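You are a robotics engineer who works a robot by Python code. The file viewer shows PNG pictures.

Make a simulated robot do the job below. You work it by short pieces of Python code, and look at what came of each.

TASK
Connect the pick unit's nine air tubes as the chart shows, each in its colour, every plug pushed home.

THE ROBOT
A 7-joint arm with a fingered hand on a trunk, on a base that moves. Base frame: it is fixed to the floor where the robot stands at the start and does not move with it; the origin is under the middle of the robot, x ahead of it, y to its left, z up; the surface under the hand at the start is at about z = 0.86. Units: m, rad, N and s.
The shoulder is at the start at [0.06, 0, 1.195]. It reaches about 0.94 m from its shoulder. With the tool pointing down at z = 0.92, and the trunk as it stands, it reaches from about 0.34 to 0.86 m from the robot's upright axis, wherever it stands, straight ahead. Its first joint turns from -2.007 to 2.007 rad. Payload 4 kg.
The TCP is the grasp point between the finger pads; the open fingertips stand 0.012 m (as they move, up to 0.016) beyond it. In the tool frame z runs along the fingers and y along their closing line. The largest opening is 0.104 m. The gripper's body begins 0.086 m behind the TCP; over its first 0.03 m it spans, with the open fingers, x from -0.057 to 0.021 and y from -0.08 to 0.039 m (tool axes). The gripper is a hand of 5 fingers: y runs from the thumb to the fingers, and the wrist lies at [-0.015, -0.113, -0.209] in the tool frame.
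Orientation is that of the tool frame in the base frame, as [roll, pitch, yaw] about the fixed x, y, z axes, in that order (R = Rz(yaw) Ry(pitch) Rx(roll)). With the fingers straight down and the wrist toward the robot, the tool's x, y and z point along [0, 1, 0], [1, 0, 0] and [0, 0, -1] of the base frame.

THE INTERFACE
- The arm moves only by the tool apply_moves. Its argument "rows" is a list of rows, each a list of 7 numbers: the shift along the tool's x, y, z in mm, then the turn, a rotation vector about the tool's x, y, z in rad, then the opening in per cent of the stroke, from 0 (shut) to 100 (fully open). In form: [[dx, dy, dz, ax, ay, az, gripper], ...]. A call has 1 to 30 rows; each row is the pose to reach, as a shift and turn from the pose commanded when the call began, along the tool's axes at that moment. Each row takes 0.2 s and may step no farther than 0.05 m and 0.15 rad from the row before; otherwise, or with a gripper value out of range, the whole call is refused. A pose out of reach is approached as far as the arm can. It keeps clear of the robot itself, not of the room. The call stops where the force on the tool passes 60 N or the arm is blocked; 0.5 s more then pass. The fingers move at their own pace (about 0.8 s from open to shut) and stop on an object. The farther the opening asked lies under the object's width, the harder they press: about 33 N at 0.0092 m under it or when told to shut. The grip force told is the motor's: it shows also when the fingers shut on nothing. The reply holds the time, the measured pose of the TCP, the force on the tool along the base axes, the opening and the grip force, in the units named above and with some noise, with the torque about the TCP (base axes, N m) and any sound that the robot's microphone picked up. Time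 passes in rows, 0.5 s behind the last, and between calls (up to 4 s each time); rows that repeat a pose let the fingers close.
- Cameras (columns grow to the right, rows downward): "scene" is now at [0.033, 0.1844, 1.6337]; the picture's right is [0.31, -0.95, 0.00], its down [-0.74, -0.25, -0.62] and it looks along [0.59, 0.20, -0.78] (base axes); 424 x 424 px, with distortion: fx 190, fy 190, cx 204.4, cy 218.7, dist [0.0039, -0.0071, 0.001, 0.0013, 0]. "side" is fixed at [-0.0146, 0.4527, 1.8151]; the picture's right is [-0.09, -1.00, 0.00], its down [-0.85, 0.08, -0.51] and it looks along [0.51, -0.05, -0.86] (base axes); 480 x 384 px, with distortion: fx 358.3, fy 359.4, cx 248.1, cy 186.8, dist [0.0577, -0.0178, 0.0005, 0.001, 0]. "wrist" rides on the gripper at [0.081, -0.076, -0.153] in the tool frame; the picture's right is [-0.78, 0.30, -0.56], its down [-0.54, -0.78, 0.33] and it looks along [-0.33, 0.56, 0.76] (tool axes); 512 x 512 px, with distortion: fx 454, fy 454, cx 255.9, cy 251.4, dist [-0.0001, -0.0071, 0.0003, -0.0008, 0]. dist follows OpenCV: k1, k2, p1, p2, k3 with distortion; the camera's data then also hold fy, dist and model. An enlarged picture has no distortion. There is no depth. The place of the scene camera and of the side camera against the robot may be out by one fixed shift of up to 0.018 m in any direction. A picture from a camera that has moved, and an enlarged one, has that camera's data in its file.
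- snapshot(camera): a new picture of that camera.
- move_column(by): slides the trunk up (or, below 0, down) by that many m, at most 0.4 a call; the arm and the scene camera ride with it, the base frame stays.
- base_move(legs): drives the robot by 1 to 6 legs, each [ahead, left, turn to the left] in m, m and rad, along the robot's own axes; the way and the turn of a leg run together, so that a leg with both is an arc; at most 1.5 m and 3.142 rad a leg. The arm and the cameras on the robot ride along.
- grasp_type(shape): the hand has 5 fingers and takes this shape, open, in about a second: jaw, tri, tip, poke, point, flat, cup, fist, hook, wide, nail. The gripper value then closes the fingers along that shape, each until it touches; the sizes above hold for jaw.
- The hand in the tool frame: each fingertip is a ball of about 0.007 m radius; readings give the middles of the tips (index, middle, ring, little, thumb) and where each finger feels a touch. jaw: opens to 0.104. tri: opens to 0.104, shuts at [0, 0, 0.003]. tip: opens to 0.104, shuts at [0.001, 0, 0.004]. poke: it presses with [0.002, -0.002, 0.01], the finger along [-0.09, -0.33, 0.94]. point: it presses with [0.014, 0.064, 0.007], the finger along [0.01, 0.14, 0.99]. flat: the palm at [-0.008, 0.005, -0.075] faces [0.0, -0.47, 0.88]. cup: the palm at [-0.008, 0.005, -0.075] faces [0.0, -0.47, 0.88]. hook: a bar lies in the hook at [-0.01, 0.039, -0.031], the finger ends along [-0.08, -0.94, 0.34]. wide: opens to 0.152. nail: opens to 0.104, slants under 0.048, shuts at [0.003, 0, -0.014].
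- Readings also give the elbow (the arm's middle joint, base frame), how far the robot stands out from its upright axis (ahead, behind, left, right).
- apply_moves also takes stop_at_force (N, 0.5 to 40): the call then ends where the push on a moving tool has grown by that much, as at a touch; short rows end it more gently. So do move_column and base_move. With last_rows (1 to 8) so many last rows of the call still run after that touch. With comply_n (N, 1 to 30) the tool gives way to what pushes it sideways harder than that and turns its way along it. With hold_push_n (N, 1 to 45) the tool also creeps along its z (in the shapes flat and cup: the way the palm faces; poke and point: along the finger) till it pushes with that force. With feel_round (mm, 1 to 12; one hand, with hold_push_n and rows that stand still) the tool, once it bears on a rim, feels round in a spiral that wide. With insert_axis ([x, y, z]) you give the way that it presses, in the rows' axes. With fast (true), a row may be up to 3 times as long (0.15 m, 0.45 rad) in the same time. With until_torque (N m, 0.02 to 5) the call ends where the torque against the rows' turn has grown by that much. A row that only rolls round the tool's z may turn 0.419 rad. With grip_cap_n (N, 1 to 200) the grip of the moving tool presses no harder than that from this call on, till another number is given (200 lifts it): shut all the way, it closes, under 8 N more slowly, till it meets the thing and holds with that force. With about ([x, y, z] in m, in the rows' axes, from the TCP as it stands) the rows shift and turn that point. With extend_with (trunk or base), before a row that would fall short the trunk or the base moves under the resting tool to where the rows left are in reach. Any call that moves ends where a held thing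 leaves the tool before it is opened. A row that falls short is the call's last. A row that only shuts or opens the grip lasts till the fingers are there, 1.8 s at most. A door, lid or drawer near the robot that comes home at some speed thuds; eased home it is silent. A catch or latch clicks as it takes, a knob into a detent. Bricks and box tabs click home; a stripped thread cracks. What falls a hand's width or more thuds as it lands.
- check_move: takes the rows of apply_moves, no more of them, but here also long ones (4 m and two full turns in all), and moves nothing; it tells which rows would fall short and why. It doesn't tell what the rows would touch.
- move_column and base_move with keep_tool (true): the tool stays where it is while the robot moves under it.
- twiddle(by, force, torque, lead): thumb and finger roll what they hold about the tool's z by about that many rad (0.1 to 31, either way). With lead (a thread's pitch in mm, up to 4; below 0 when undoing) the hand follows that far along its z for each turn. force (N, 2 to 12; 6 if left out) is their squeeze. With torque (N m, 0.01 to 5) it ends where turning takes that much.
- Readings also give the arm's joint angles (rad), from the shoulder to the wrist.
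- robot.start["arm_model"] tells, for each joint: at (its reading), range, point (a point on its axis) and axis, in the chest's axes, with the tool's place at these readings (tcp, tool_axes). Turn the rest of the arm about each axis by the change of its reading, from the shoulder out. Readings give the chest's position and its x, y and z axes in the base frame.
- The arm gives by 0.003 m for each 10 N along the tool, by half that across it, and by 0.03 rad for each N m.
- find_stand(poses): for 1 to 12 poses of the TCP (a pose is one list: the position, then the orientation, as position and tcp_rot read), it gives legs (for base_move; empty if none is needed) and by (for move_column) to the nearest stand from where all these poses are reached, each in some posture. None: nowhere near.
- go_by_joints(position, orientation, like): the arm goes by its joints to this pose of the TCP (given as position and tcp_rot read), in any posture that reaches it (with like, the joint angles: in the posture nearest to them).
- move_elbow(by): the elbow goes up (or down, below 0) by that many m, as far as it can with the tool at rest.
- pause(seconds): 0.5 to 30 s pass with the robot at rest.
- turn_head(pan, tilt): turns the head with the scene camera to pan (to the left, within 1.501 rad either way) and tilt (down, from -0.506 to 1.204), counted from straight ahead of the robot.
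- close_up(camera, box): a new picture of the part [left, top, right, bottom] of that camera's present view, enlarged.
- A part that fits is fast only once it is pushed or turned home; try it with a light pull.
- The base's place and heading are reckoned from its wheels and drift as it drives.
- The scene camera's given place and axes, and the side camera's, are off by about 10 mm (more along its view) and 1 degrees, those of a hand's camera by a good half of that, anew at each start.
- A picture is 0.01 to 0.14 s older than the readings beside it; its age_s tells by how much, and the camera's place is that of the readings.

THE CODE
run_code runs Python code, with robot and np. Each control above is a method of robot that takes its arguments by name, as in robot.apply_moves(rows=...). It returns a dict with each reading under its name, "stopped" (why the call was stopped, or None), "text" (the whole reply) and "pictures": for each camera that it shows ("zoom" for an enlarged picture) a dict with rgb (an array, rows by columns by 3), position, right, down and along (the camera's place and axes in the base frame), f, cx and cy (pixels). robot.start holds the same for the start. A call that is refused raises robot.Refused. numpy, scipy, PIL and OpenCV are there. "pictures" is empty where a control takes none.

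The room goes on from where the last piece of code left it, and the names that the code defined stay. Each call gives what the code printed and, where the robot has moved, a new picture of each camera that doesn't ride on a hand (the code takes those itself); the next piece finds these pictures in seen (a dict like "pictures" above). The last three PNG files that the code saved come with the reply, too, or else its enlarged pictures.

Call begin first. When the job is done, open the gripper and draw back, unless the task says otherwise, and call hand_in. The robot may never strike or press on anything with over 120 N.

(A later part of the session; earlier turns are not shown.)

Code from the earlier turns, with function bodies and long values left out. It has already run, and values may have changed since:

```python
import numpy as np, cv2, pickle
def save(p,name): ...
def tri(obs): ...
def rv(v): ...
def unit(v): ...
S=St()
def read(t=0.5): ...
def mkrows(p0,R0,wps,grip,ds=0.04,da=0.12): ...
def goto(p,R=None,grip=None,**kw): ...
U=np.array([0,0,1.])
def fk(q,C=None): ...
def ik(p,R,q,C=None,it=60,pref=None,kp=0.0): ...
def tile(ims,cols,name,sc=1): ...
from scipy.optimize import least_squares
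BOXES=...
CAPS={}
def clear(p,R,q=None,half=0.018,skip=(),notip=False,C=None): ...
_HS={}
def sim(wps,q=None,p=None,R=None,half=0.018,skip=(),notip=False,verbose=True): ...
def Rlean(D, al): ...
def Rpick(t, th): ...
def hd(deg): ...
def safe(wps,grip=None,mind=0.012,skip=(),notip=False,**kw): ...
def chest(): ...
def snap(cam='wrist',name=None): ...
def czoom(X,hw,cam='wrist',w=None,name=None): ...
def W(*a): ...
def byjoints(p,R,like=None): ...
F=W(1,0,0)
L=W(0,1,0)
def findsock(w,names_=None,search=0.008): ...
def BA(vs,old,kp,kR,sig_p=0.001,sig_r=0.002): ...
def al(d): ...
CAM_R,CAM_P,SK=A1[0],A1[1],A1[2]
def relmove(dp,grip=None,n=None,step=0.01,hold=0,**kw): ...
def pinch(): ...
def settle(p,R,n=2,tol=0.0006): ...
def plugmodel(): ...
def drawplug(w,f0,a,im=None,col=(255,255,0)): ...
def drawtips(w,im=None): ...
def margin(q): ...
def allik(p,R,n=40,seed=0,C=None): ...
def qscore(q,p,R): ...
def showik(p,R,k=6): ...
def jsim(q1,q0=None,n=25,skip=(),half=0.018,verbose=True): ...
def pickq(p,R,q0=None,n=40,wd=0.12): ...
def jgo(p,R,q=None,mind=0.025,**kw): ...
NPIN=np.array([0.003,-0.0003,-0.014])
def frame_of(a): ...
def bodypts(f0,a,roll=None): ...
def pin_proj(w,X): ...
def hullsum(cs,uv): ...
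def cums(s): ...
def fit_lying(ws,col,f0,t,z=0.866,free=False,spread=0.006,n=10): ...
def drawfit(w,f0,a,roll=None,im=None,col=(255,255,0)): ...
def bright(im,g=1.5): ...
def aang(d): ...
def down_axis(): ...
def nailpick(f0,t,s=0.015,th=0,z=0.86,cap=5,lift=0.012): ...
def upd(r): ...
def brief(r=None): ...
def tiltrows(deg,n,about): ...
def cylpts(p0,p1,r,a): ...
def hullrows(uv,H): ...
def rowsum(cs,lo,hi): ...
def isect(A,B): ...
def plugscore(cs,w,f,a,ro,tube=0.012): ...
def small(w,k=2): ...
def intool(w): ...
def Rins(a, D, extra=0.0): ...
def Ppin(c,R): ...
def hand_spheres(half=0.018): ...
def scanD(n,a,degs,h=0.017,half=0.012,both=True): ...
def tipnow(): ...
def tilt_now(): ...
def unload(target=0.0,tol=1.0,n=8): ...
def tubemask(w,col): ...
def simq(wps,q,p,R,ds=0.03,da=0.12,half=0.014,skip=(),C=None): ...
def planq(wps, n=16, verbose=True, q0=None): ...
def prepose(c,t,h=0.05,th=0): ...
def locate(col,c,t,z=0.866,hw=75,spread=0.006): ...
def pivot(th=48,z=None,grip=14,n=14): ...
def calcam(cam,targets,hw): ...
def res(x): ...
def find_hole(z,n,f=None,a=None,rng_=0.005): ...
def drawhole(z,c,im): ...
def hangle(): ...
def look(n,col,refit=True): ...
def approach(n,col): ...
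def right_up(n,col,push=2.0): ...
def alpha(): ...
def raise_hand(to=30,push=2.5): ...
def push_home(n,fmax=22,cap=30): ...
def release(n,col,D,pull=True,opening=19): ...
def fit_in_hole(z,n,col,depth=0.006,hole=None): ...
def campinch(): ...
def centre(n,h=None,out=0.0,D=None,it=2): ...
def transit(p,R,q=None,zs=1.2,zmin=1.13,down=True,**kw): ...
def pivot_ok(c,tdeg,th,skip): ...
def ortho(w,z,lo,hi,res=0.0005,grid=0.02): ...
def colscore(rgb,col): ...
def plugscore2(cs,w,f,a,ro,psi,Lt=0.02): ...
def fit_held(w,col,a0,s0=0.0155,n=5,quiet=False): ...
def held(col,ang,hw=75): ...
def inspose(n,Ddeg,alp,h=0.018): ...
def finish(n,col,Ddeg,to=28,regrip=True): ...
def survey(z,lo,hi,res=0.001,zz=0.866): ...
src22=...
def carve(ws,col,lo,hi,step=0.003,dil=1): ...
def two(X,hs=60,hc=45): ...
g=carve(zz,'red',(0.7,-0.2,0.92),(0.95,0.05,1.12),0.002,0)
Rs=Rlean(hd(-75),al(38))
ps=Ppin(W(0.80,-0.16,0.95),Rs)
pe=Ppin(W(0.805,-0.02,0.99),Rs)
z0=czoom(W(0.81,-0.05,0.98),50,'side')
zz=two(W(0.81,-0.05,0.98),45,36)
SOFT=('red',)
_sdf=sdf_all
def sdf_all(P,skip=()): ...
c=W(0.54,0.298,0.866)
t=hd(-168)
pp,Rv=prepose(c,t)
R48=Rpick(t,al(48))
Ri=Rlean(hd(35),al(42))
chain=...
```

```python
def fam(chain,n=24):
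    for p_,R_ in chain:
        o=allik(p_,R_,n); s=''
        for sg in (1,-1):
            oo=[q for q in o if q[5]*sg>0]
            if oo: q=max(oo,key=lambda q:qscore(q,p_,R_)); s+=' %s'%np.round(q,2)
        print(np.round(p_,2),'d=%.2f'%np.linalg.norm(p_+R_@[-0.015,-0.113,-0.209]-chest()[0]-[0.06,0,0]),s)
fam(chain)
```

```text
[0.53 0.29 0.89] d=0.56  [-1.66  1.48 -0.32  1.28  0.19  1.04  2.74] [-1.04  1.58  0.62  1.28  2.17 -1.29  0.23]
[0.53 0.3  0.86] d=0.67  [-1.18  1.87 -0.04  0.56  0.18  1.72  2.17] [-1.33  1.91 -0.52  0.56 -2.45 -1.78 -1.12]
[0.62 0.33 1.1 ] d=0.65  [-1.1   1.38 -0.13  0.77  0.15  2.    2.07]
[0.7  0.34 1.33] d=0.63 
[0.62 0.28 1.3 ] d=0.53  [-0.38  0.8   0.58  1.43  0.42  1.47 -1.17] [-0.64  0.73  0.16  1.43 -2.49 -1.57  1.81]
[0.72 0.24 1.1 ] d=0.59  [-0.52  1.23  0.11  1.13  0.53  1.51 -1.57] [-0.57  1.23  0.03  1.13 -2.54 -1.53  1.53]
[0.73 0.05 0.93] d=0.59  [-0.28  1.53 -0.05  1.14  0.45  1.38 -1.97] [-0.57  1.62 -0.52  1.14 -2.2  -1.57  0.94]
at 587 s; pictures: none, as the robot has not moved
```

```python
R45=Rpick(t,al(46))
chain=[(pp,Rv),(Ppin(c,R45),R45),(W(0.58,0.32,1.0),Rpick(t,al(10))),(W(0.68,0.36,1.2),Rpick(hd(-120),0)),(W(0.70,0.36,1.33),Rpick(hd(-60),al(-20))),(W(0.64,0.30,1.32),Ri),(W(0.72,0.24,1.1),Ri),(Ppin(SK['CLAMP_OUT']+0.03*U,Ri),Ri)]
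q=planq(chain,n=30)
if q is not None:
    relmove(0*U,grip=25,n=1)
    safe([(W(0.78,-0.1,1.25),Rlean(hd(-90),al(10))),(W(0.72,0.25,1.25),Rlean(hd(-110),al(0)))]); print(S.q)
    transit(pp,Rv,q,zs=1.15,zmin=1.05); print(S.q)
    f0,t,sc_,i0=locate('blue',c,t,spread=0.008)
    tile([i0,snap()],2,'a.png',0.8)
```

```text
plan q [-1.66  1.48 -0.32  1.28  0.19  1.04  2.74] -> [ 0.1   1.64  0.57  1.14 -0.27  1.34 -1.57] margin 0.33 clear 0.042 s6 0.27
Traceback (most recent call last):
  File "code96", line 7, in <module>
    safe([(W(0.78,-0.1,1.25),Rlean(hd(-90),al(10))),(W(0.72,0.25,1.25),Rlean(hd(-110),al(0)))]); print(S.q)
    ~~~~^^^^^^^^^^^^^^^^^^^^^^^^^^^^^^^^^^^^^^^^^^^^^^^^^^^^^^^^^^^^^^^^^^^^^^^^^^^^^^^^^^^^^^^
RuntimeError: unsafe: err 0.1598 [(-0.0328, 'carriage', 'upper'), (0.1566, 'chart', 'thumb'), (0.2337, 'EJECT', 'knuckle'), (0.2386, 'GATE', 'thumb')] q [-1.7882  2.011  -2.2517  1.8862 -1.5719 -1.7253  3.002 ]
at 588 s; pictures: scene, side
```

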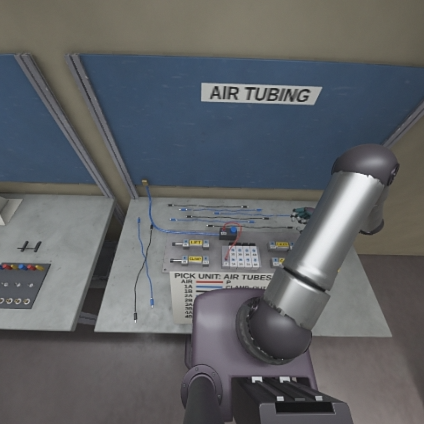

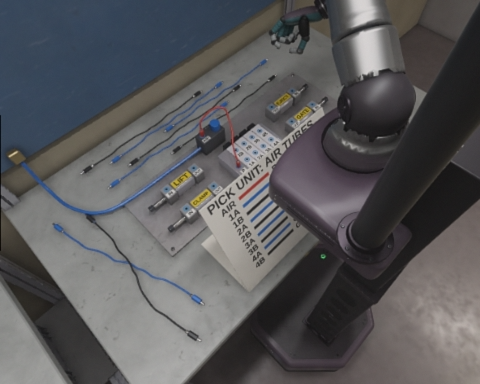

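```python
src23=r'''
def jcheck(qs,zmin):
    worst=(9,); zl=9
    for a,b in zip(qs[:-1],qs[1:]):
        n=max(3,int(np.abs(b-a).max()/0.12))
        for t in np.linspace(0,1,n):
            q=a+(b-a)*t; p,R,pts,_=fk(q); worst=min(worst,clear(p,R,q)[0])
            Hc,Hr,nm=_HS[0.018]; P_=p+Hc@R.T; m=(P_[:,0]>0.62)&(P_[:,0]<1.05)&(P_[:,1]>-0.5)&(P_[:,1]<0.3)
            if m.any(): zl=min(zl,(P_[m,2]-Hr[m]).min())
            dm=np.linalg.norm(P_[:,:2]-chest()[0][:2]-[-0.05,0.1],axis=1).min()-0.2   # mast and head
            worst=min(worst,(dm,'mast',''))
    return worst,zl
def jrun(qs):
    for a,b in zip(qs[:-1],qs[1:]):
        n=int(np.ceil(np.abs(b-a).max()/0.9))
        for t in np.arange(1,n+1)/max(n,1):
            q=a+(b-a)*t
            if abs(q[5])<0.15 and t<1: continue
            p,R,_,_=fk(q); r=byjoints(p,R,q)
            if r['stopped']: raise RuntimeError('stopped '+r['stopped'])
            if np.abs(S.q-q).max()>0.5: print('posture differs',np.round(S.q,2),np.round(q,2))
def transit(p,R,q=None,zs=1.2,zmin=1.11,down=True,**kw):
    if S.p[2]<zs-0.01:
        try: safe([(W(S.p[0],S.p[1],zs),S.R)],mind=-0.002)
        except RuntimeError: safe([(W(S.p[0],S.p[1],(zs+S.p[2])/2),S.R)],mind=-0.002)
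    ph=W(p[0],p[1],max(zs,p[2]))
    if q is None: q=pickq(p,R)
    qh=q
    for pi,Ri in mkrows(p,R,[(ph,R)],0,0.03,0.1):
        q2,e=ik(pi,Ri,qh)
        if e>0.002 or margin(q2)<0.03: break
        qh=q2; pho=pi
    q0=S.q.copy()
    def up(q,k): v=q.copy(); v[1]+=k*(0.45-v[1]); v[3]+=k*(1.55-v[3]); v[2]*=1-k; return v
    cands=[[q0,qh]]+[[q0,up((q0+qh)/2,k),qh] for k in (0.5,1)]+[[q0,up(q0,k),up(qh,k),qh] for k in (0.5,1)]
    z0=min(zmin,jcheck([q0,q0],0)[1]-0.01,jcheck([qh,qh],0)[1]-0.01)
    for qs in cands:
        w,zl=jcheck(qs,zmin)
        if w[0]>0.025 and zl>z0: break
    else: raise RuntimeError('no transit %s %.3f'%(w,zl))
    jrun(qs)
    if down: safe([(p,R)],**kw)
'''
open('lib23.py','w').write(src23); exec(src23)
transit(pp,Rv,q,zs=1.2); print(S.q)
f0,t,sc_,i0=locate('blue',c,t,spread=0.008)
tile([i0,snap()],2,'a.png',0.8)
```

```text
[-1.653  1.466 -0.304  1.299  0.173  1.03   2.738]
lying [0.5279 0.295  0.866 ] az -168.5 roll 1 score 0.93
at 600 s; pictures: scene, side, a.png
```

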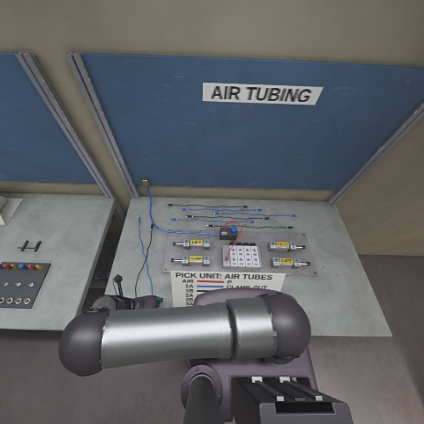

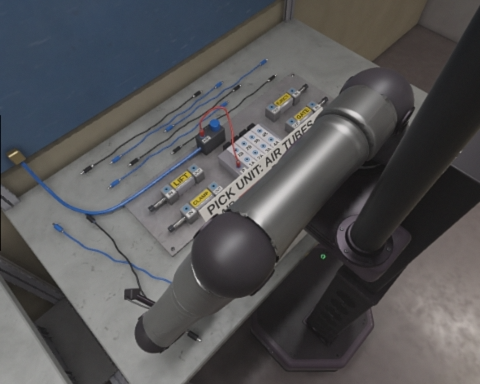

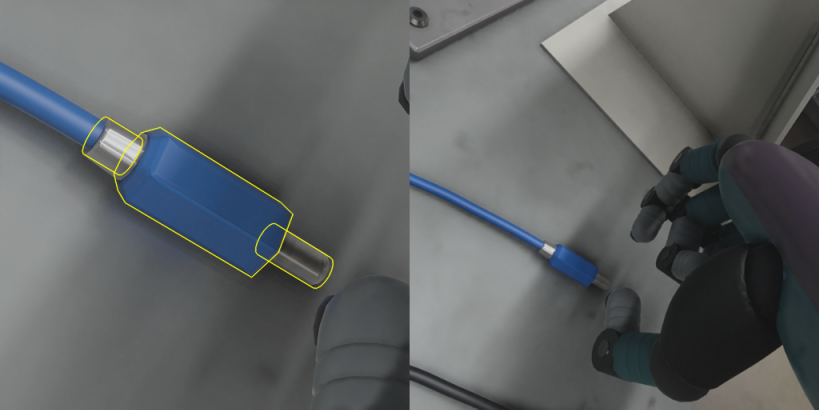

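```python
nailpick(f0,t); i1=held('blue',0)
pivot(46); relmove(0*U,n=1,hold=2,grip_cap_n=20); relmove(0.03*U,step=0.008); brief(); i2=held('blue',35); print(S.q)
tile([i1,i2],2,'a.png',0.8)
```

```text
STOPPED stopped in row 10: touch
t 608.6 p [0.5357 0.2944 0.8532] F [-0.  -0.2  2.8] w 0.009 gf 4.7 tips [4.1, 11.1, -13.7, 3.4, -13.8, -14.4] i[5, 8, -11] t[3, -9, -13]
t 609.6 p [0.5368 0.2957 0.8641] F [0.  0.4 0.4] w 0.0074 gf 4.9 tips [2.7, 9.8, -13.9, 2.1, -12.8, -15.1] i[0, 5, -9] t[2, -8, -11]
held: angle -0.2 yaw 2.3 out 5.9 y -0.4 front 12.3 roll -25 score 0.75 tip [-21.9  -0.6  -8.6]
STOPPED stopped in row 11: touch
t 616.5 p [0.5284 0.2917 0.8615] F [ 0.4 -0.2  2.6] w 0.0075 gf 13.6 tips [2.7, 9.8, -13.9, 2.1, -13.8, -15.6] i[1, 4, -11] t[1, -9, -10]
t 618.6 p [0.5282 0.2934 0.8891] F [-0.3  0.5  0.5] w 0.0066 gf 19.9 tips [4.0, 9.0, -14.9, 3.4, -12.9, -15.1] i[2, 5, -12] t[4, -8, -12]
held: angle 29.6 yaw -0.2 out 2.0 y -0.4 front 14.2 roll -16 score 0.69 tip [-18.1  -2.1  -0.3]
[-1.203  1.703 -0.073  0.806  0.211  1.609  2.159]
at 619 s; pictures: scene, side, a.png
```

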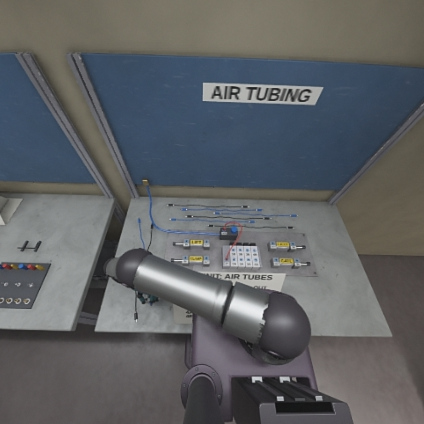

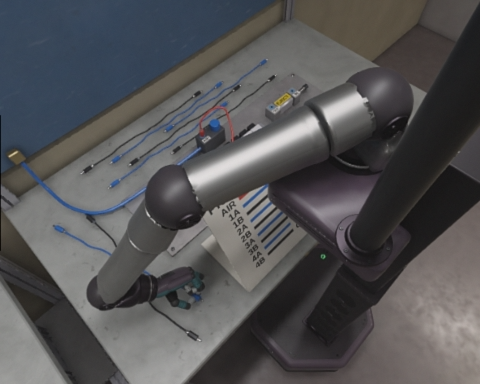

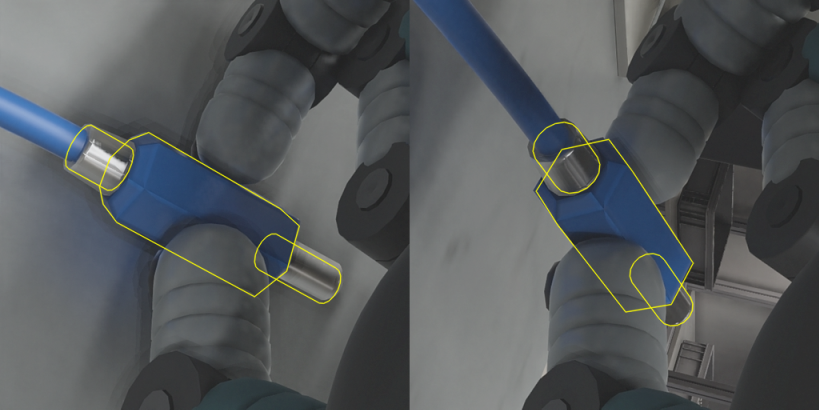

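```python
relmove(0*U,n=1,hold=1,grip_cap_n=24)
safe(chain[2:4],ds=0.015,da=0.07,stop_at_force=3); brief(); i0=czoom(W(0.72,0.36,0.95),90,'side')
safe(chain[4:6],ds=0.015,da=0.07); read(2); brief(); print(S.q)
i1=held('blue',30); zz=two(pinch()-0.25*U,110,70)
tile([i0,i1]+zz,4,'a.png',0.8)
```

```text
t 634.3 p [0.6779 0.3594 1.2029] F [-0.4 -0.5  0.3] w 0.0055 gf 24.1 tips [4.0, 9.0, -14.9, 3.9, -12.0, -15.5] i[1, 4, -10] t[2, -7, -11]
t 646.6 p [0.6395 0.2999 1.3194] F [ 0.1  0.2 -0.5] w 0.0052 gf 24.2 tips [4.0, 9.0, -14.9, 2.1, -12.4, -14.5] i[1, 4, -9] t[2, -7, -11]
[-0.209  0.984  0.99   1.306  0.11   1.492 -0.904]
held: angle -5.5 yaw -1.8 out 4.6 y -0.3 front 11.8 roll 30 score 0.74 tip [-21.1  -2.4 -12.4]
at 647 s; pictures: scene, side, a.png
```

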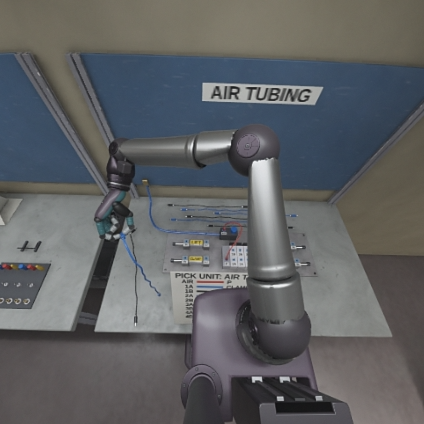

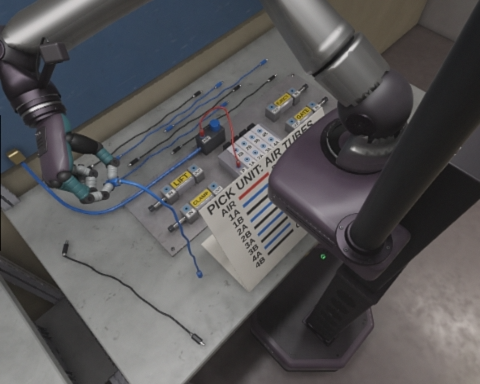

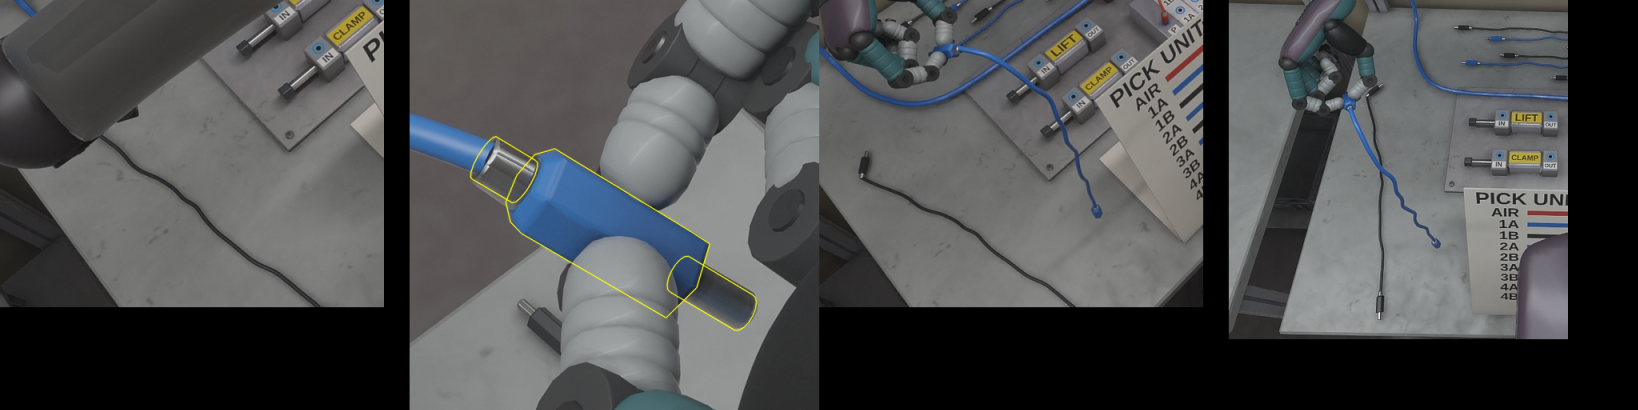

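```python
X,e=tri([(zz[0],(346,265)),(zz[1],(259,304))]); print(X,e,pinch(),X-pinch())
def edge_poses(E,tdeg,th,betas,s=0.0155,sc=0.031):
    t=hd(tdeg); R=Rpick(t,al(th)); out=[]
    for b in betas:
        a=t*np.cos(al(b))-U*np.sin(al(b)); n=t*np.sin(al(b))+U*np.cos(al(b))
        out.append((Ppin(E+0.00335*n+(sc-s)*a,R),R))
    return out
for E,td in [(W(0.7507,0.0524,0.9136),0),(W(0.7514,0.156,0.9138),0),(W(0.715,0.171,0.9138),90),(W(0.722,0.0374,0.9136),-90),(W(0.8413,0.156,0.9138),0)]:
    for th in (0,15):
        p_,R_=edge_poses(E,td,th,[40-th],s=0.0125)[0]; print(E,td,th,clear(p_,R_,half=0.012,notip=True)[:3])
```

```text
[0.5622 0.2584 0.9333] [np.float64(0.2906390955781823), np.float64(0.23865961341769779)] [0.6466 0.3029 1.3324] [-0.0845 -0.0446 -0.3991]
[0.7507 0.0524 0.9136] 0 0 [(0.0039, 'LIFT', 'knuckle'), (0.0049, 'CLAMP', 'idx'), (0.0298, 'plate', 'thumb')]
[0.7507 0.0524 0.9136] 0 15 [(0.0019, 'chart', 'cam'), (0.005, 'CLAMP', 'idx'), (0.0166, 'LIFT', 'knuckle')]
[0.7514 0.156  0.9138] 0 0 [(0.004, 'LIFT', 'knuckle'), (0.0062, 'CLAMP', 'thumb'), (0.0184, 'rodL', 'knuckle')]
[0.7514 0.156  0.9138] 0 15 [(0.0026, 'chart', 'cam'), (0.007, 'CLAMP', 'thumb'), (0.0166, 'LIFT', 'knuckle')]
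[0.715  0.171  0.9138] 90 0 [(-0.004, 'rodC', 'thumb'), (0.0028, 'CLAMP', 'thumb'), (0.0292, 'chart', 'idx')]
[0.715  0.171  0.9138] 90 15 [(0.0004, 'rodC', 'thumb'), (0.0036, 'CLAMP', 'thumb'), (0.0296, 'chart', 'idx')]
[0.722  0.0374 0.9136] -90 0 [(-0.0526, 'chart', 'flange'), (0.0041, 'CLAMP', 'idx'), (0.0055, 'plugP', 'knuckle')]
[0.722  0.0374 0.9136] -90 15 [(-0.0522, 'chart', 'flange'), (0.0043, 'CLAMP', 'idx'), (0.0152, 'plugP', 'knuckle')]
[0.8413 0.156  0.9138] 0 0 [(0.0061, 'LIFT', 'thumb'), (0.0147, 'hose', 'thumb'), (0.0184, 'rodL', 'idx')]
[0.8413 0.156  0.9138] 0 15 [(0.0069, 'LIFT', 'thumb'), (0.0166, 'hose', 'thumb'), (0.0202, 'rodL', 'idx')]
at 647 s; pictures: none, as the robot has not moved
```

```python
src24=r'''
def edge_pivot(col,E,tdeg,th=15,target=38,squeeze=24,tries=3):
    # the held plug (S.hf,S.ha known) is above the edge with the hand already at Rpick(t,th)
    relmove(0*U,n=1,hold=1,grip_cap_n=5)
    s=float((S.hf-NPIN)@S.ha); b1=target-th
    ps=edge_poses(E,tdeg,th,[0]+list(np.linspace(0,b1,5)[1:]),s=s); R=ps[0][1]
    goto(ps[0][0]+0.022*U,R,ds=0.01); settle(ps[0][0]+0.022*U,R)
    e=S.p-(ps[0][0]+0.022*U); last=ps[0][0]+0.022*U+e
    for p_,_ in [(ps[0][0]+0.011*U,R)]+ps:
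        relmove(p_-last,step=0.002); last=p_
        if S.f[2]>5: print('edge force',S.f); break
    im=held(col,target-3); b=b1
    for k in range(tries):
        miss=target-2-hangle()
        if miss<=0 or S.f[2]>4: break
        b+=min(miss+2,10); p_=edge_poses(E,tdeg,th,[b],s=s)[0][0]; relmove(p_-last,step=0.002); last=p_; im=held(col,target-3)
    brief(); relmove(0*U,n=1,hold=3,grip_cap_n=squeeze)
    relmove(0.035*U+0.004*hd(tdeg),step=0.006); return im
'''
open('lib24.py','w').write(src24); exec(src24)
E=W(0.8413,0.156,0.9138); Re=Rpick(F,al(15)); R1_=Rlean(hd(20),al(25)); R2_=Rlean(hd(5),al(0))
pe=edge_poses(E,0,15,[0],s=0.012)[0][0]
wps=[(Ppin(W(0.635,0.335,1.285),Ri),Ri),(Ppin(W(0.72,0.33,1.22),R1_),R1_),(Ppin(W(0.83,0.26,1.09),R2_),R2_),(pe+0.05*U,Re)]
sim(wps); safe(wps,ds=0.012,da=0.06); brief(); print(S.q)
i0=held('blue',0); tile([i0]+two(W(0.7,0.22,0.9),90,60),3,'a.png',0.8)
```

```text
sim err 0.0000 margin 0.54 q [ 0.26  1.41  0.69  1.66 -0.34 -0.02 -1.49] [(0.0481, 'LIFT', 'tip'), (0.0554, 'carriage', 'upper'), (0.0635, 'rodL', 'tip'), (0.0641, 'hose', 'tip')]
t 657.5 p [0.8693 0.1588 0.9537] F [0.3 0.3 0. ] w 0.0052 gf 24.3 tips [4.0, 9.0, -14.9, 2.4, -12.2, -14.5] i[0, 4, -9] t[3, -7, -11]
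[ 0.255  1.414  0.689  1.656 -0.354 -0.014 -1.478]
held: angle -2.8 yaw 0.8 out 4.4 y -0.3 front 11.9 roll 29 score 0.68 tip [-20.9  -1.2 -11.5]
at 657 s; pictures: scene, side, a.png
```

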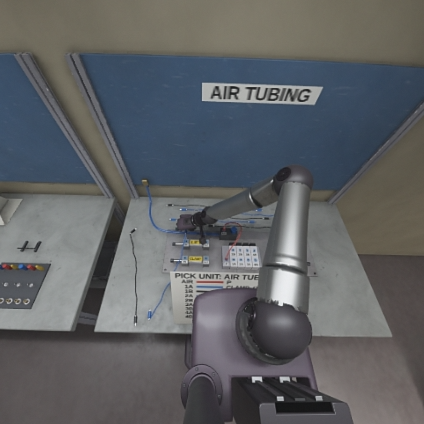

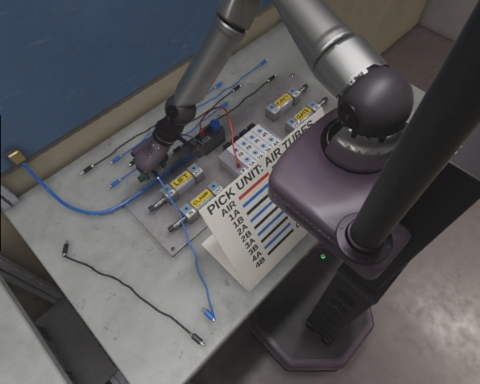

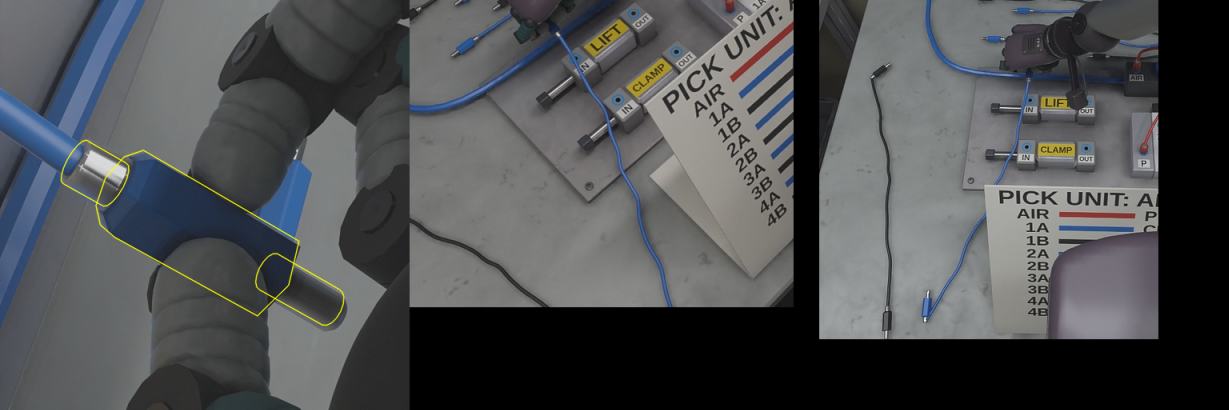

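```python
p0=S.p.copy()
safe([(p0+0.085*F+0.01*U,Re),(p0,Re)],ds=0.012)
i0=czoom(W(0.62,0.28,0.87),50,'scene')
i1=edge_pivot('blue',E,0,15,target=40); i2=held('blue',35); brief()
tile([i0,i1,i2],3,'a.png',0.8)
```

```text
held: angle 52.5 yaw -12.8 out 3.6 y -0.7 front 20.8 roll -5 score 0.24 tip [-12.7  -9.3  12.5]
t 672.1 p [0.8666 0.1558 0.8934] F [ 1.3 -0.3  0.2] w 0.0019 gf 2.8 tips [4.1, 6.0, -13.9, 3.6, -9.2, -16.2] i[8, 4, -13] t[8, -6, -9]
STOPPED stopped in row 6: the held thing left the tool
held: angle 47.4 yaw 0.4 out 6.0 y -1.3 front 15.8 roll -9 score 0.36 tip [-11.8  -1.9  10. ]
t 674.9 p [0.8708 0.1554 0.9166] F [-1.  -0.1 -0.6] w 0.0 gf 15.2 tips [4.0, 3.8, -14.0, 1.1, -6.1, -15.0]
at 675 s; pictures: scene, side, a.png
```

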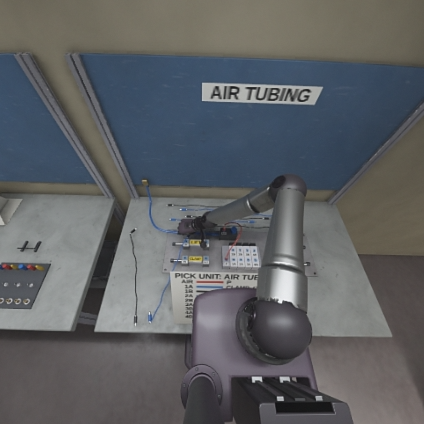

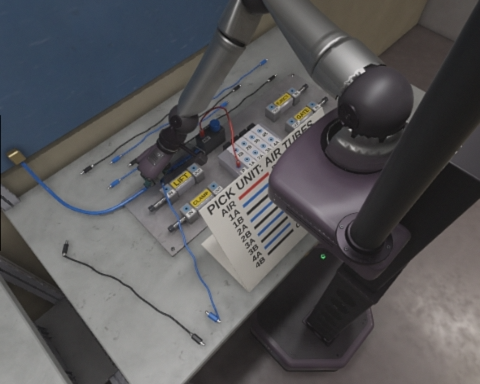

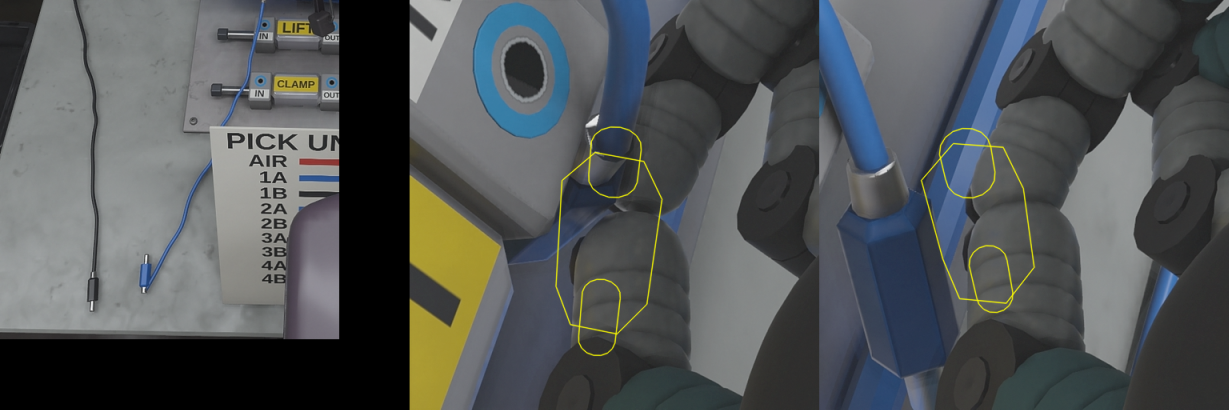

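```python
relmove(0.03*U,step=0.01); relmove(0*U,grip=25,n=1,hold=1); read()
cg=W(0.86,0.158,0.895)
z1=czoom(cg,60)
R2=Rlean(hd(10),al(25)); p2=Ppin(cg+0.07*U+0.02*F,R2); safe([(p2,R2)]); read(); z2=czoom(cg,60); print(S.q)
tile([bright(z1),bright(z2),czoom(cg,22,'side')],3,'a.png',0.9)
```

```text
[ 0.089  1.663  0.806  0.874 -0.237  1.141 -1.393]
at 683 s; pictures: scene, side, a.png
```

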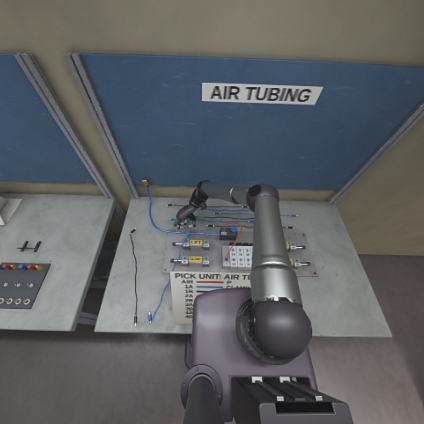

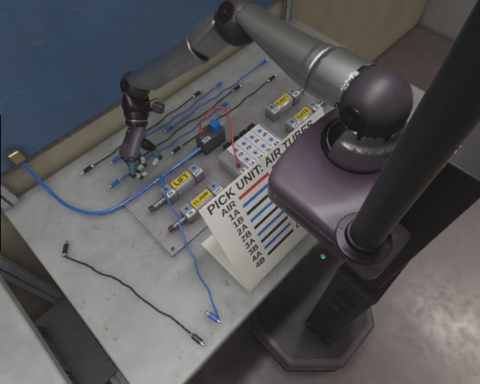

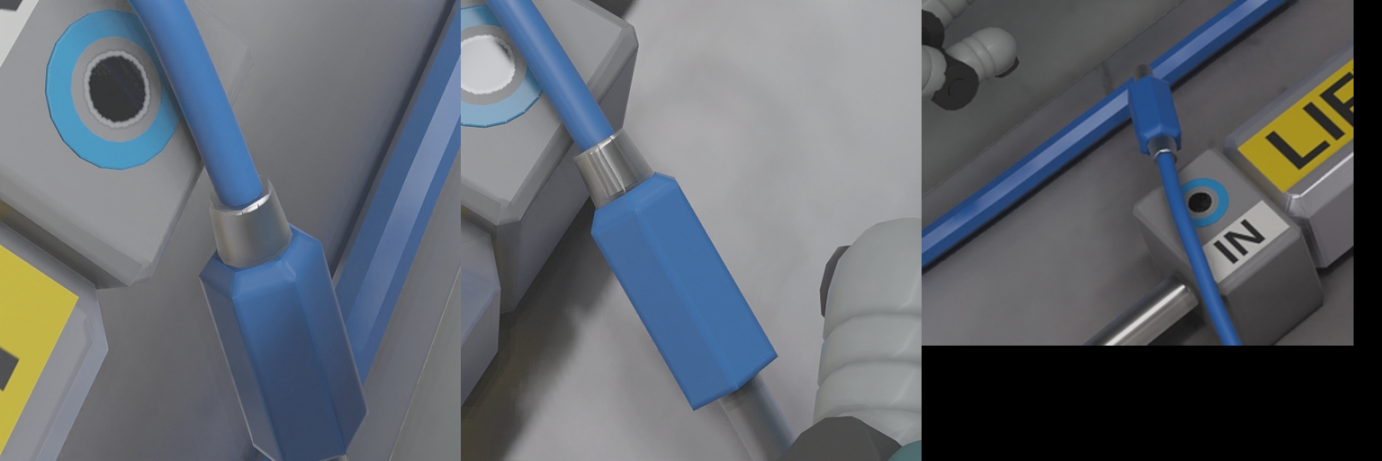

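```python
zs_=czoom(cg,22,'side')
A,e=tri([(z1,(240/0.9,196/0.9)),(z2,(141/0.9,148/0.9)),(zs_,(240/0.9,153/0.9))]); print(A,np.round(e,1))
B,e=tri([(z2,(274/0.9,383/0.9)),(zs_,(225/0.9,88/0.9)),(z1,(312/0.9,432/0.9))]); print(B,np.round(e,1),np.linalg.norm(A-B))
f0,t,ro,sc_=fit_lying([z1,z2],'blue',B,unit(B-A),free=True,spread=0.001); print(f0,t,np.degrees(ro)%60,sc_)
tile([drawfit(z,f0,t,ro,bright(z)) for z in (z1,z2,zs_)],3,'a.png',0.9)
```

```text
[0.8466 0.1534 0.9156] [9.1 7.9 1.2]
[0.8752 0.1397 0.9053] [7.8 0.7 6.6] 0.03336635677554446
[0.8739 0.1414 0.9049] [ 0.7454 -0.2585 -0.6145] 45.62327787045897 0.9222187310634251
at 683 s; pictures: a.png
```

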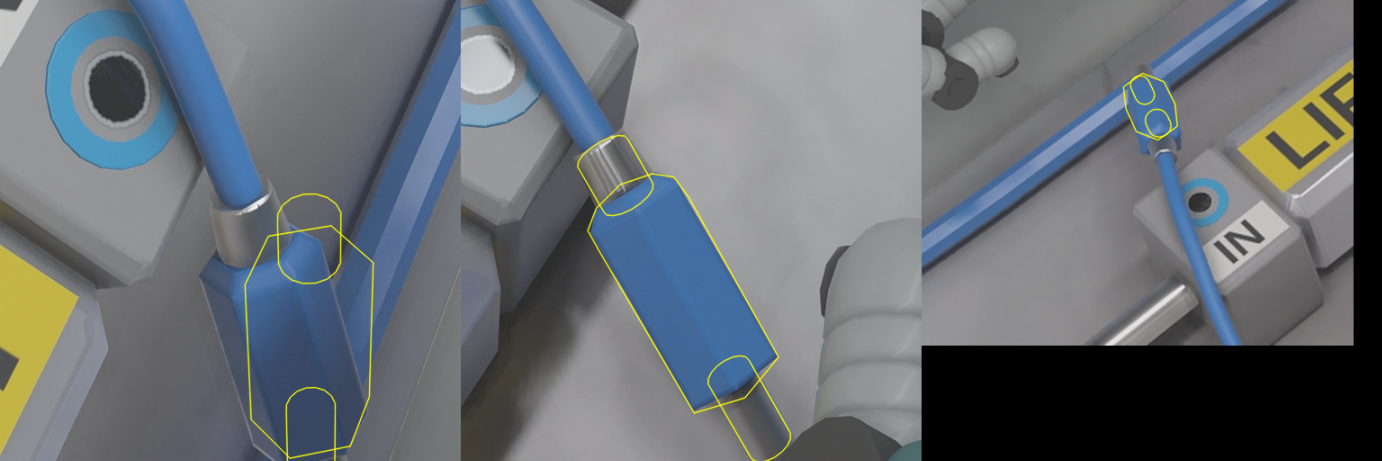

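```python
src25=r'''
def fit_clicks(obs,f0,a0,prior=None):
    # obs: list of (picture, kind, uv); kind: 'r' rear corner, 'f' front corner, 'e' ferrule end centre, 't' spigot tip centre, 'c' front face centre
    b0,c0=frame_of(a0)
    def un(x): a=unit(a0+b0*x[3]*0.05+c0*x[4]*0.05); return f0+x[:3]*0.001,a,x[5]*0.2
    def res(x):
        f,a,ro=un(x); V=bodypts(f,a,ro); o=[]
        for w,k,uv in obs:
            P_={'f':V[:6],'r':V[6:12],'e':(f-0.0342*a)[None],'t':(f+0.012*a)[None],'c':f[None]}[k]
            d=pin_proj(w,P_)-np.array(uv); d=d[np.linalg.norm(d,axis=1).argmin()]
            o.append(d/(w['f']/np.linalg.norm(f-w['position']))/0.0004)
        if prior: o.append(prior(f,a,ro))
        return np.concatenate(o)
    s=min((least_squares(res,np.r_[0,0,0,0,0,r_],loss='soft_l1') for r_ in np.arange(0,5.2,0.65)),key=lambda s:s.cost)
    f,a,ro=un(s.x); print('clicks: f',f,'a',a,'roll %.0f rms %.2f mm'%(np.degrees(ro)%60,np.sqrt(np.mean(s.fun**2))*0.4)); return f,a,ro
'''
open('lib25.py','w').write(src25); exec(src25)
k=1/0.9
obs=[(z2,'r',((592-461)*k,232*k)),(z2,'r',((676-461)*k,179*k)),(z2,'f',((694-461)*k,409*k)),(z2,'f',((739-461)*k,388*k)),(z2,'f',((777-461)*k,356*k)),
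(z1,'r',(199*k,277*k)),(z1,'r',(236*k,298*k)),(z1,'r',(298*k,278*k)),(z1,'r',(322*k,241*k)),(z1,'f',(254*k,443*k)),(z1,'f',(367*k,412*k)),(z1,'e',(241*k,193*k)),(z2,'e',(141*k,147*k)),(zs_,'e',(240*k,153*k))]
f0,t,ro=fit_clicks(obs,B,unit(B-A))
tile([drawfit(z,f0,t,ro,bright(z)) for z in (z1,z2,zs_)],3,'a.png',0.7)
```

```text
clicks: f [0.8759 0.1402 0.9039] a [ 0.86   -0.3918 -0.3268] roll 47 rms 0.54 mm
at 683 s; pictures: a.png
```

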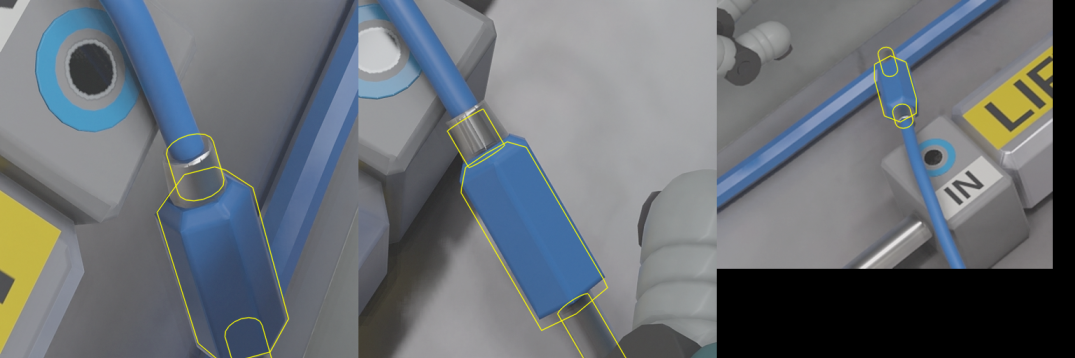

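```python
src26=r'''
def grasp_pose(f0,a,phi=36,s=0.0155,out=-0.0005,rollang=0.0):
    y=unit(np.cross(U,a)); y=rv(a*al(rollang))@y
    at=aang(phi); At=np.array([at,[0,1,0],np.cross(at,[0,1,0])]).T; Aw=np.array([a,y,np.cross(a,y)]).T; R=Aw@At.T
    nrm=np.array([np.sin(al(phi)),0,np.cos(al(phi))])
    return f0-s*a-R@(np.array([0.003,-0.001,-0.0145])+out*nrm),R,R@nrm
'''
open('lib26.py','w').write(src26); exec(src26)
for nm_,f_,l_ in (('LIFT',0.8265,1),('CLAMP',0.7365,1),('EJECT',0.8235,-1),('GATE',0.7336,-1)):
    lo,hi=sorted((SK[nm_+'_IN'][1],SK[nm_+'_OUT'][1]))
    BOXES[nm_]=((f_-0.024,lo,0.85),(f_+0.009,hi,0.913))
    for e_ in ('_IN','_OUT'):
        s_=SK[nm_+e_]; BOXES[nm_+e_]=((s_[0]-0.029,s_[1]-0.015,0.85),(s_[0]+0.0145,s_[1]+0.015,0.914))
pg,Rg,nw=grasp_pose(f0,t,36)
print(Rg[:,1],nw,clear(pg,Rg,half=0.019)[:4])
relmove(0*U,grip=22,n=1)
safe([(pg-0.05*nw,Rg),(pg-0.018*nw,Rg)],ds=0.015,mind=0.003); settle(pg-0.018*nw,Rg); read(); print(S.q)
z3=czoom(f0-0.015*t,70); z3['tips']=S.tips.copy()
save(drawtips(z3,drawfit(z3,f0,t,ro,bright(z3))),'a.png')
```

```text
[0.4146 0.91   0.    ] [-0.2974  0.1355 -0.9451] [(0.0004, 'LIFT', 'thumb'), (0.0086, 'hose', 'tip'), (0.0089, 'LIFT_IN', 'tip'), (0.032, 'plate', 'tip')]
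[ 0.012  1.398  0.422  1.693 -0.18  -0.457 -1.107]
at 688 s; pictures: scene, side, a.png
```

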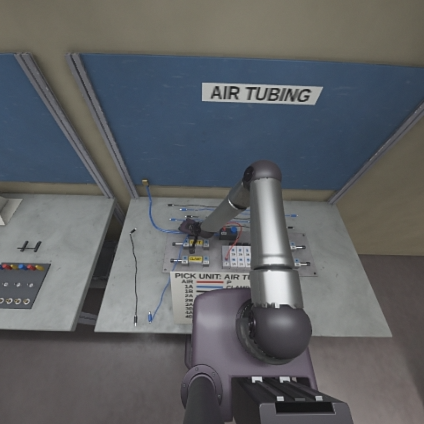

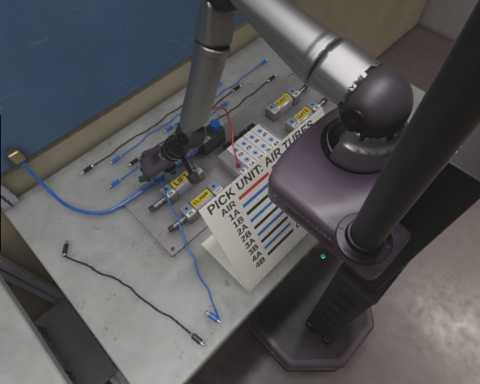

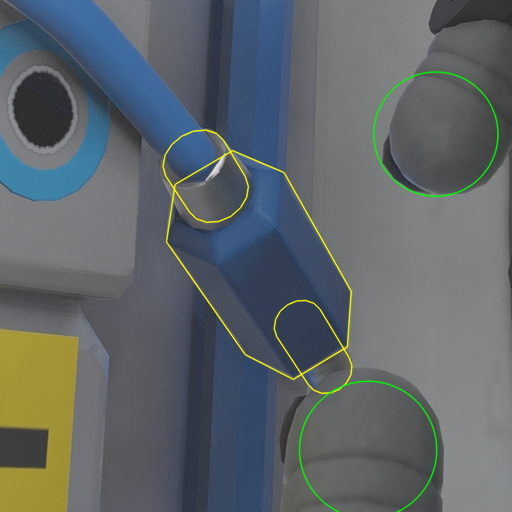

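```python
def midcam(z): return z['tp']+z['tR']@((z['tips'][0]+z['tips'][4])/2)
d=(f0-0.0155*t+0.0005*nw)-midcam(z3); print(d)
relmove(d,step=0.002,stop_at_force=2.5); read(); brief()
z4=czoom(f0-0.015*t,70); z4['tips']=S.tips.copy(); d=(f0-0.0155*t+0.0005*nw)-midcam(z4); print(d)
if np.linalg.norm(d)>0.001: relmove(d,step=0.001,stop_at_force=2.5)
relmove(0*U,grip=0,n=1,hold=7,grip_cap_n=5); brief(); i1=held('blue',36)
relmove(0*U,n=1,hold=3,grip_cap_n=22); relmove(0.035*U,step=0.006); brief(); i2=held('blue',36)
tile([drawtips(z4,bright(z4)),i1,i2],3,'a.png',0.8)
```

```text
[-0.008   0.0029 -0.0146]
STOPPED stopped in row 9: touch
t 691.2 p [0.871  0.1434 0.9007] F [ 0.5 -0.2  0.3] w 0.0221 gf 0.0 tips [3.3, 17.9, -12.7, 2.1, -19.8, -14.4] t[6, -42, -15]
[-0.0007  0.0023 -0.0025]
t 694.8 p [0.8699 0.144  0.8976] F [0.7 0.  0.6] w 0.0074 gf 2.7 tips [2.7, 10.4, -13.1, 1.8, -14.4, -15.0] i[4, 5, -10] t[3, -8, -15]
held: angle 49.8 yaw 0.4 out 4.8 y -1.2 front 9.4 roll 10 score 0.54 tip [-7.9 -2.8  5.4]
t 697.4 p [0.8695 0.1444 0.9329] F [-0.5  0.2 -0.4] w 0.0065 gf 9.9 tips [3.3, 10.2, -12.6, 1.3, -13.2, -14.7] i[2, 5, -10] t[1, -7, -10]
held: angle 34.0 yaw -3.2 out 1.9 y -0.8 front 12.5 roll 2 score 0.62 tip [-16.9  -3.4   1.5]
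at 698 s; pictures: scene, side, a.png
```

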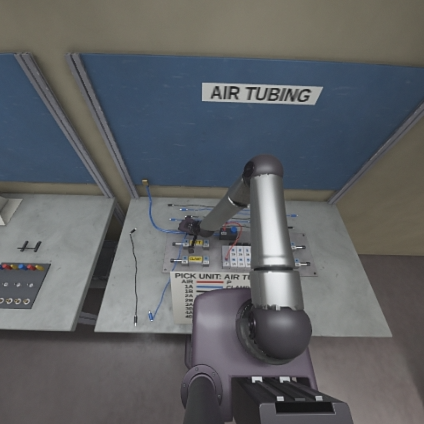

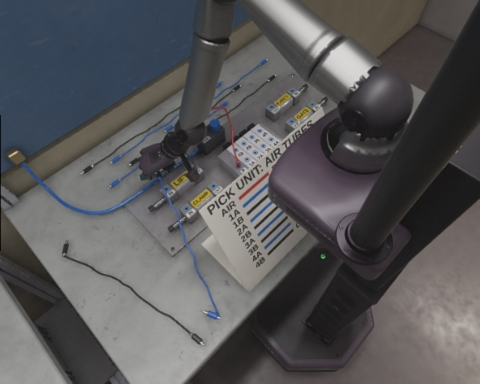

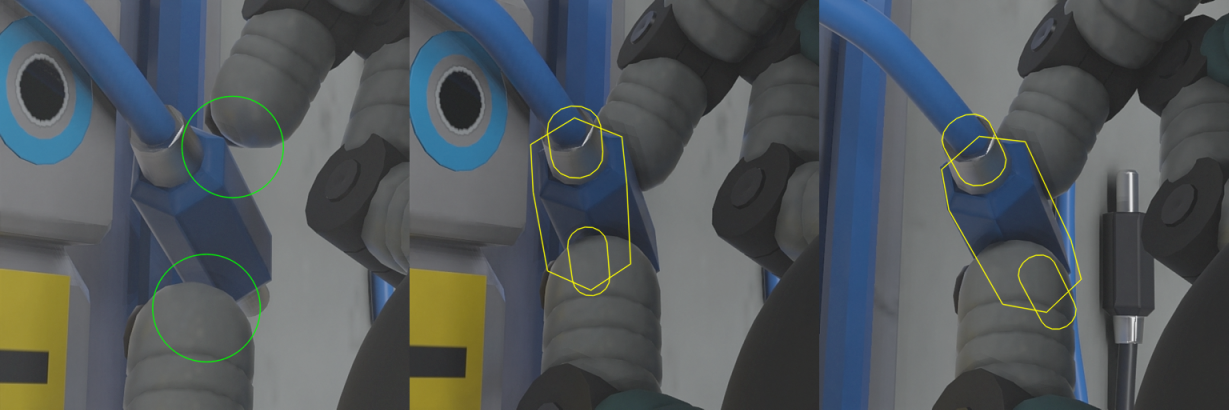

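```python
relmove(0*U,n=1,hold=4,grip_cap_n=20); brief()
pa,Ri=inspose('CLAMP_OUT',35,43)
Rm=Rlean(hd(30),al(5))
wps=[(Ppin(W(0.82,0.12,0.98),Rm),Rm),(pa+0.02*U,Ri),(pa,Ri)]
sim(wps); safe(wps,ds=0.012,da=0.06); settle(pa,Ri); brief(); print(S.q)
i0=held('blue',33); print(tipnow(),tilt_now())
tile([i0,snap(),czoom(W(0.72,0.12,0.95),60,'side')],3,'a.png',0.8)
```

```text
t 698.6 p [0.8695 0.1447 0.9331] F [ 0.3  0.3 -0.3] w 0.0065 gf 9.2 tips [4.0, 8.1, -14.0, 1.3, -13.2, -14.7] i[2, 5, -10] t[0, -8, -12]
sim err 0.0000 margin 0.62 q [ 0.2   1.68  0.74  1.18 -0.46  1.39 -1.44] [(0.0301, 'CLAMP', 'knuckle'), (0.0304, 'LIFT_IN', 'tip'), (0.0312, 'CLAMP_OUT', 'knuckle'), (0.0312, 'LIFT', 'thumb')]
t 707.6 p [0.7272 0.0484 0.9452] F [-0.3  0.1 -0.3] w 0.0065 gf 8.5 tips [3.0, 8.6, -12.5, 3.0, -13.2, -15.2] i[2, 4, -10] t[2, -8, -11]
[ 0.188  1.658  0.719  1.192 -0.436  1.37  -1.456]
held: angle 35.3 yaw -1.5 out 3.2 y -0.1 front 13.3 roll -4 score 0.57 tip [-15.8  -2.8   3.4]
[0.7364 0.0514 0.932 ] [10.7492  5.3423]
at 708 s; pictures: scene, side, a.png
```

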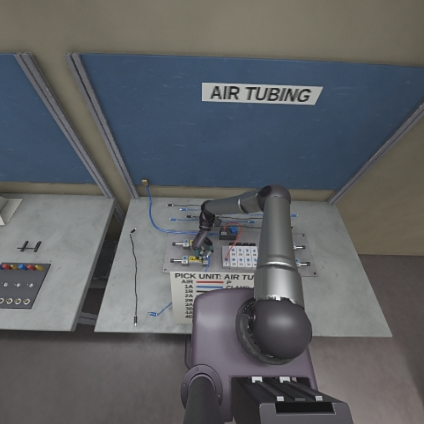

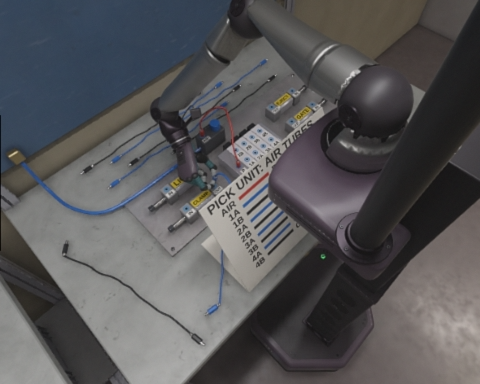

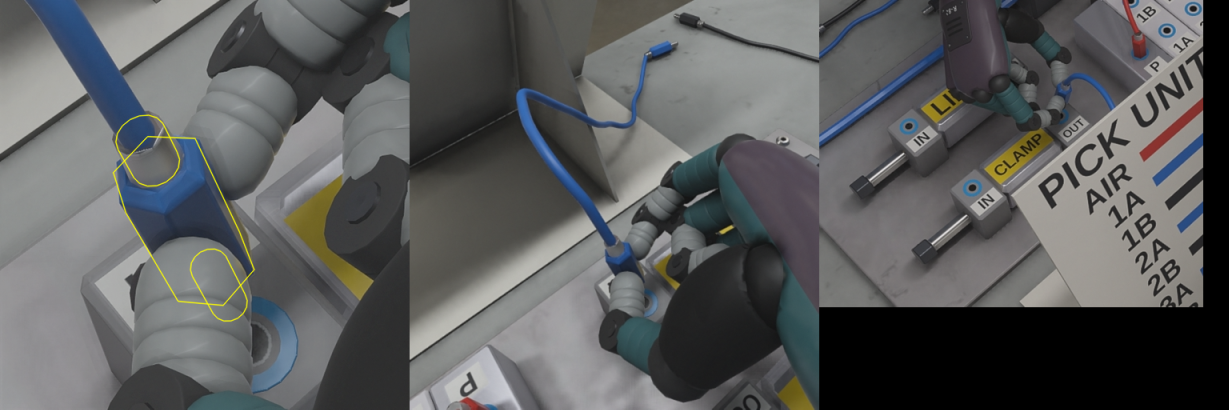

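```python
d,ims=approach('CLAMP_OUT','blue')
tile([ims[-1],czoom(SK['CLAMP_OUT']+0.012*U,14,'side')],2,'a.png',0.9)
```

```text
held: angle 35.6 yaw -1.3 out 3.3 y 0.0 front 13.5 roll -3 score 0.52 tip [-15.8  -2.5   3.7]
  hole off [ 0.8 -0.4] score 0.43 tip->hole [  1.2   1.8 -17.9] tilt [10.4  5.4]
held: angle 35.5 yaw -1.5 out 3.3 y -0.0 front 13.6 roll -4 score 0.53 tip [-15.9  -2.7   3.7]
  hole off [-0.9 -0.9] score 0.28 tip->hole [ 0.   1.  -6.6] tilt [10.6  5.3]
held: angle 31.0 yaw -3.5 out 3.2 y -0.5 front 15.3 roll -8 score 0.54 tip [-19.1  -3.8   2.8]
  hole off [-0.9 -0.9] score 0.10 tip->hole [-5.3 -0.7 -2.1] tilt [15.4  6.3]
STOPPED stopped in row 5: touch
t 711.7 p [0.7227 0.0501 0.9267] F [-0.2 -0.7  0. ] w 0.006 gf 11.9 tips [3.0, 8.6, -12.5, 2.2, -12.5, -15.6] i[1, 4, -9] t[1, -8, -12]
held: angle 35.1 yaw -1.6 out 3.6 y -0.0 front 14.3 roll -5 score 0.51 tip [-16.8  -2.4   4.1]
  hole off [-0.  -0.3] score 0.22 tip->hole [ 4.5  0.2 -0.3] tilt [11.1  5.4]
at 712 s; pictures: scene, side, a.png
```

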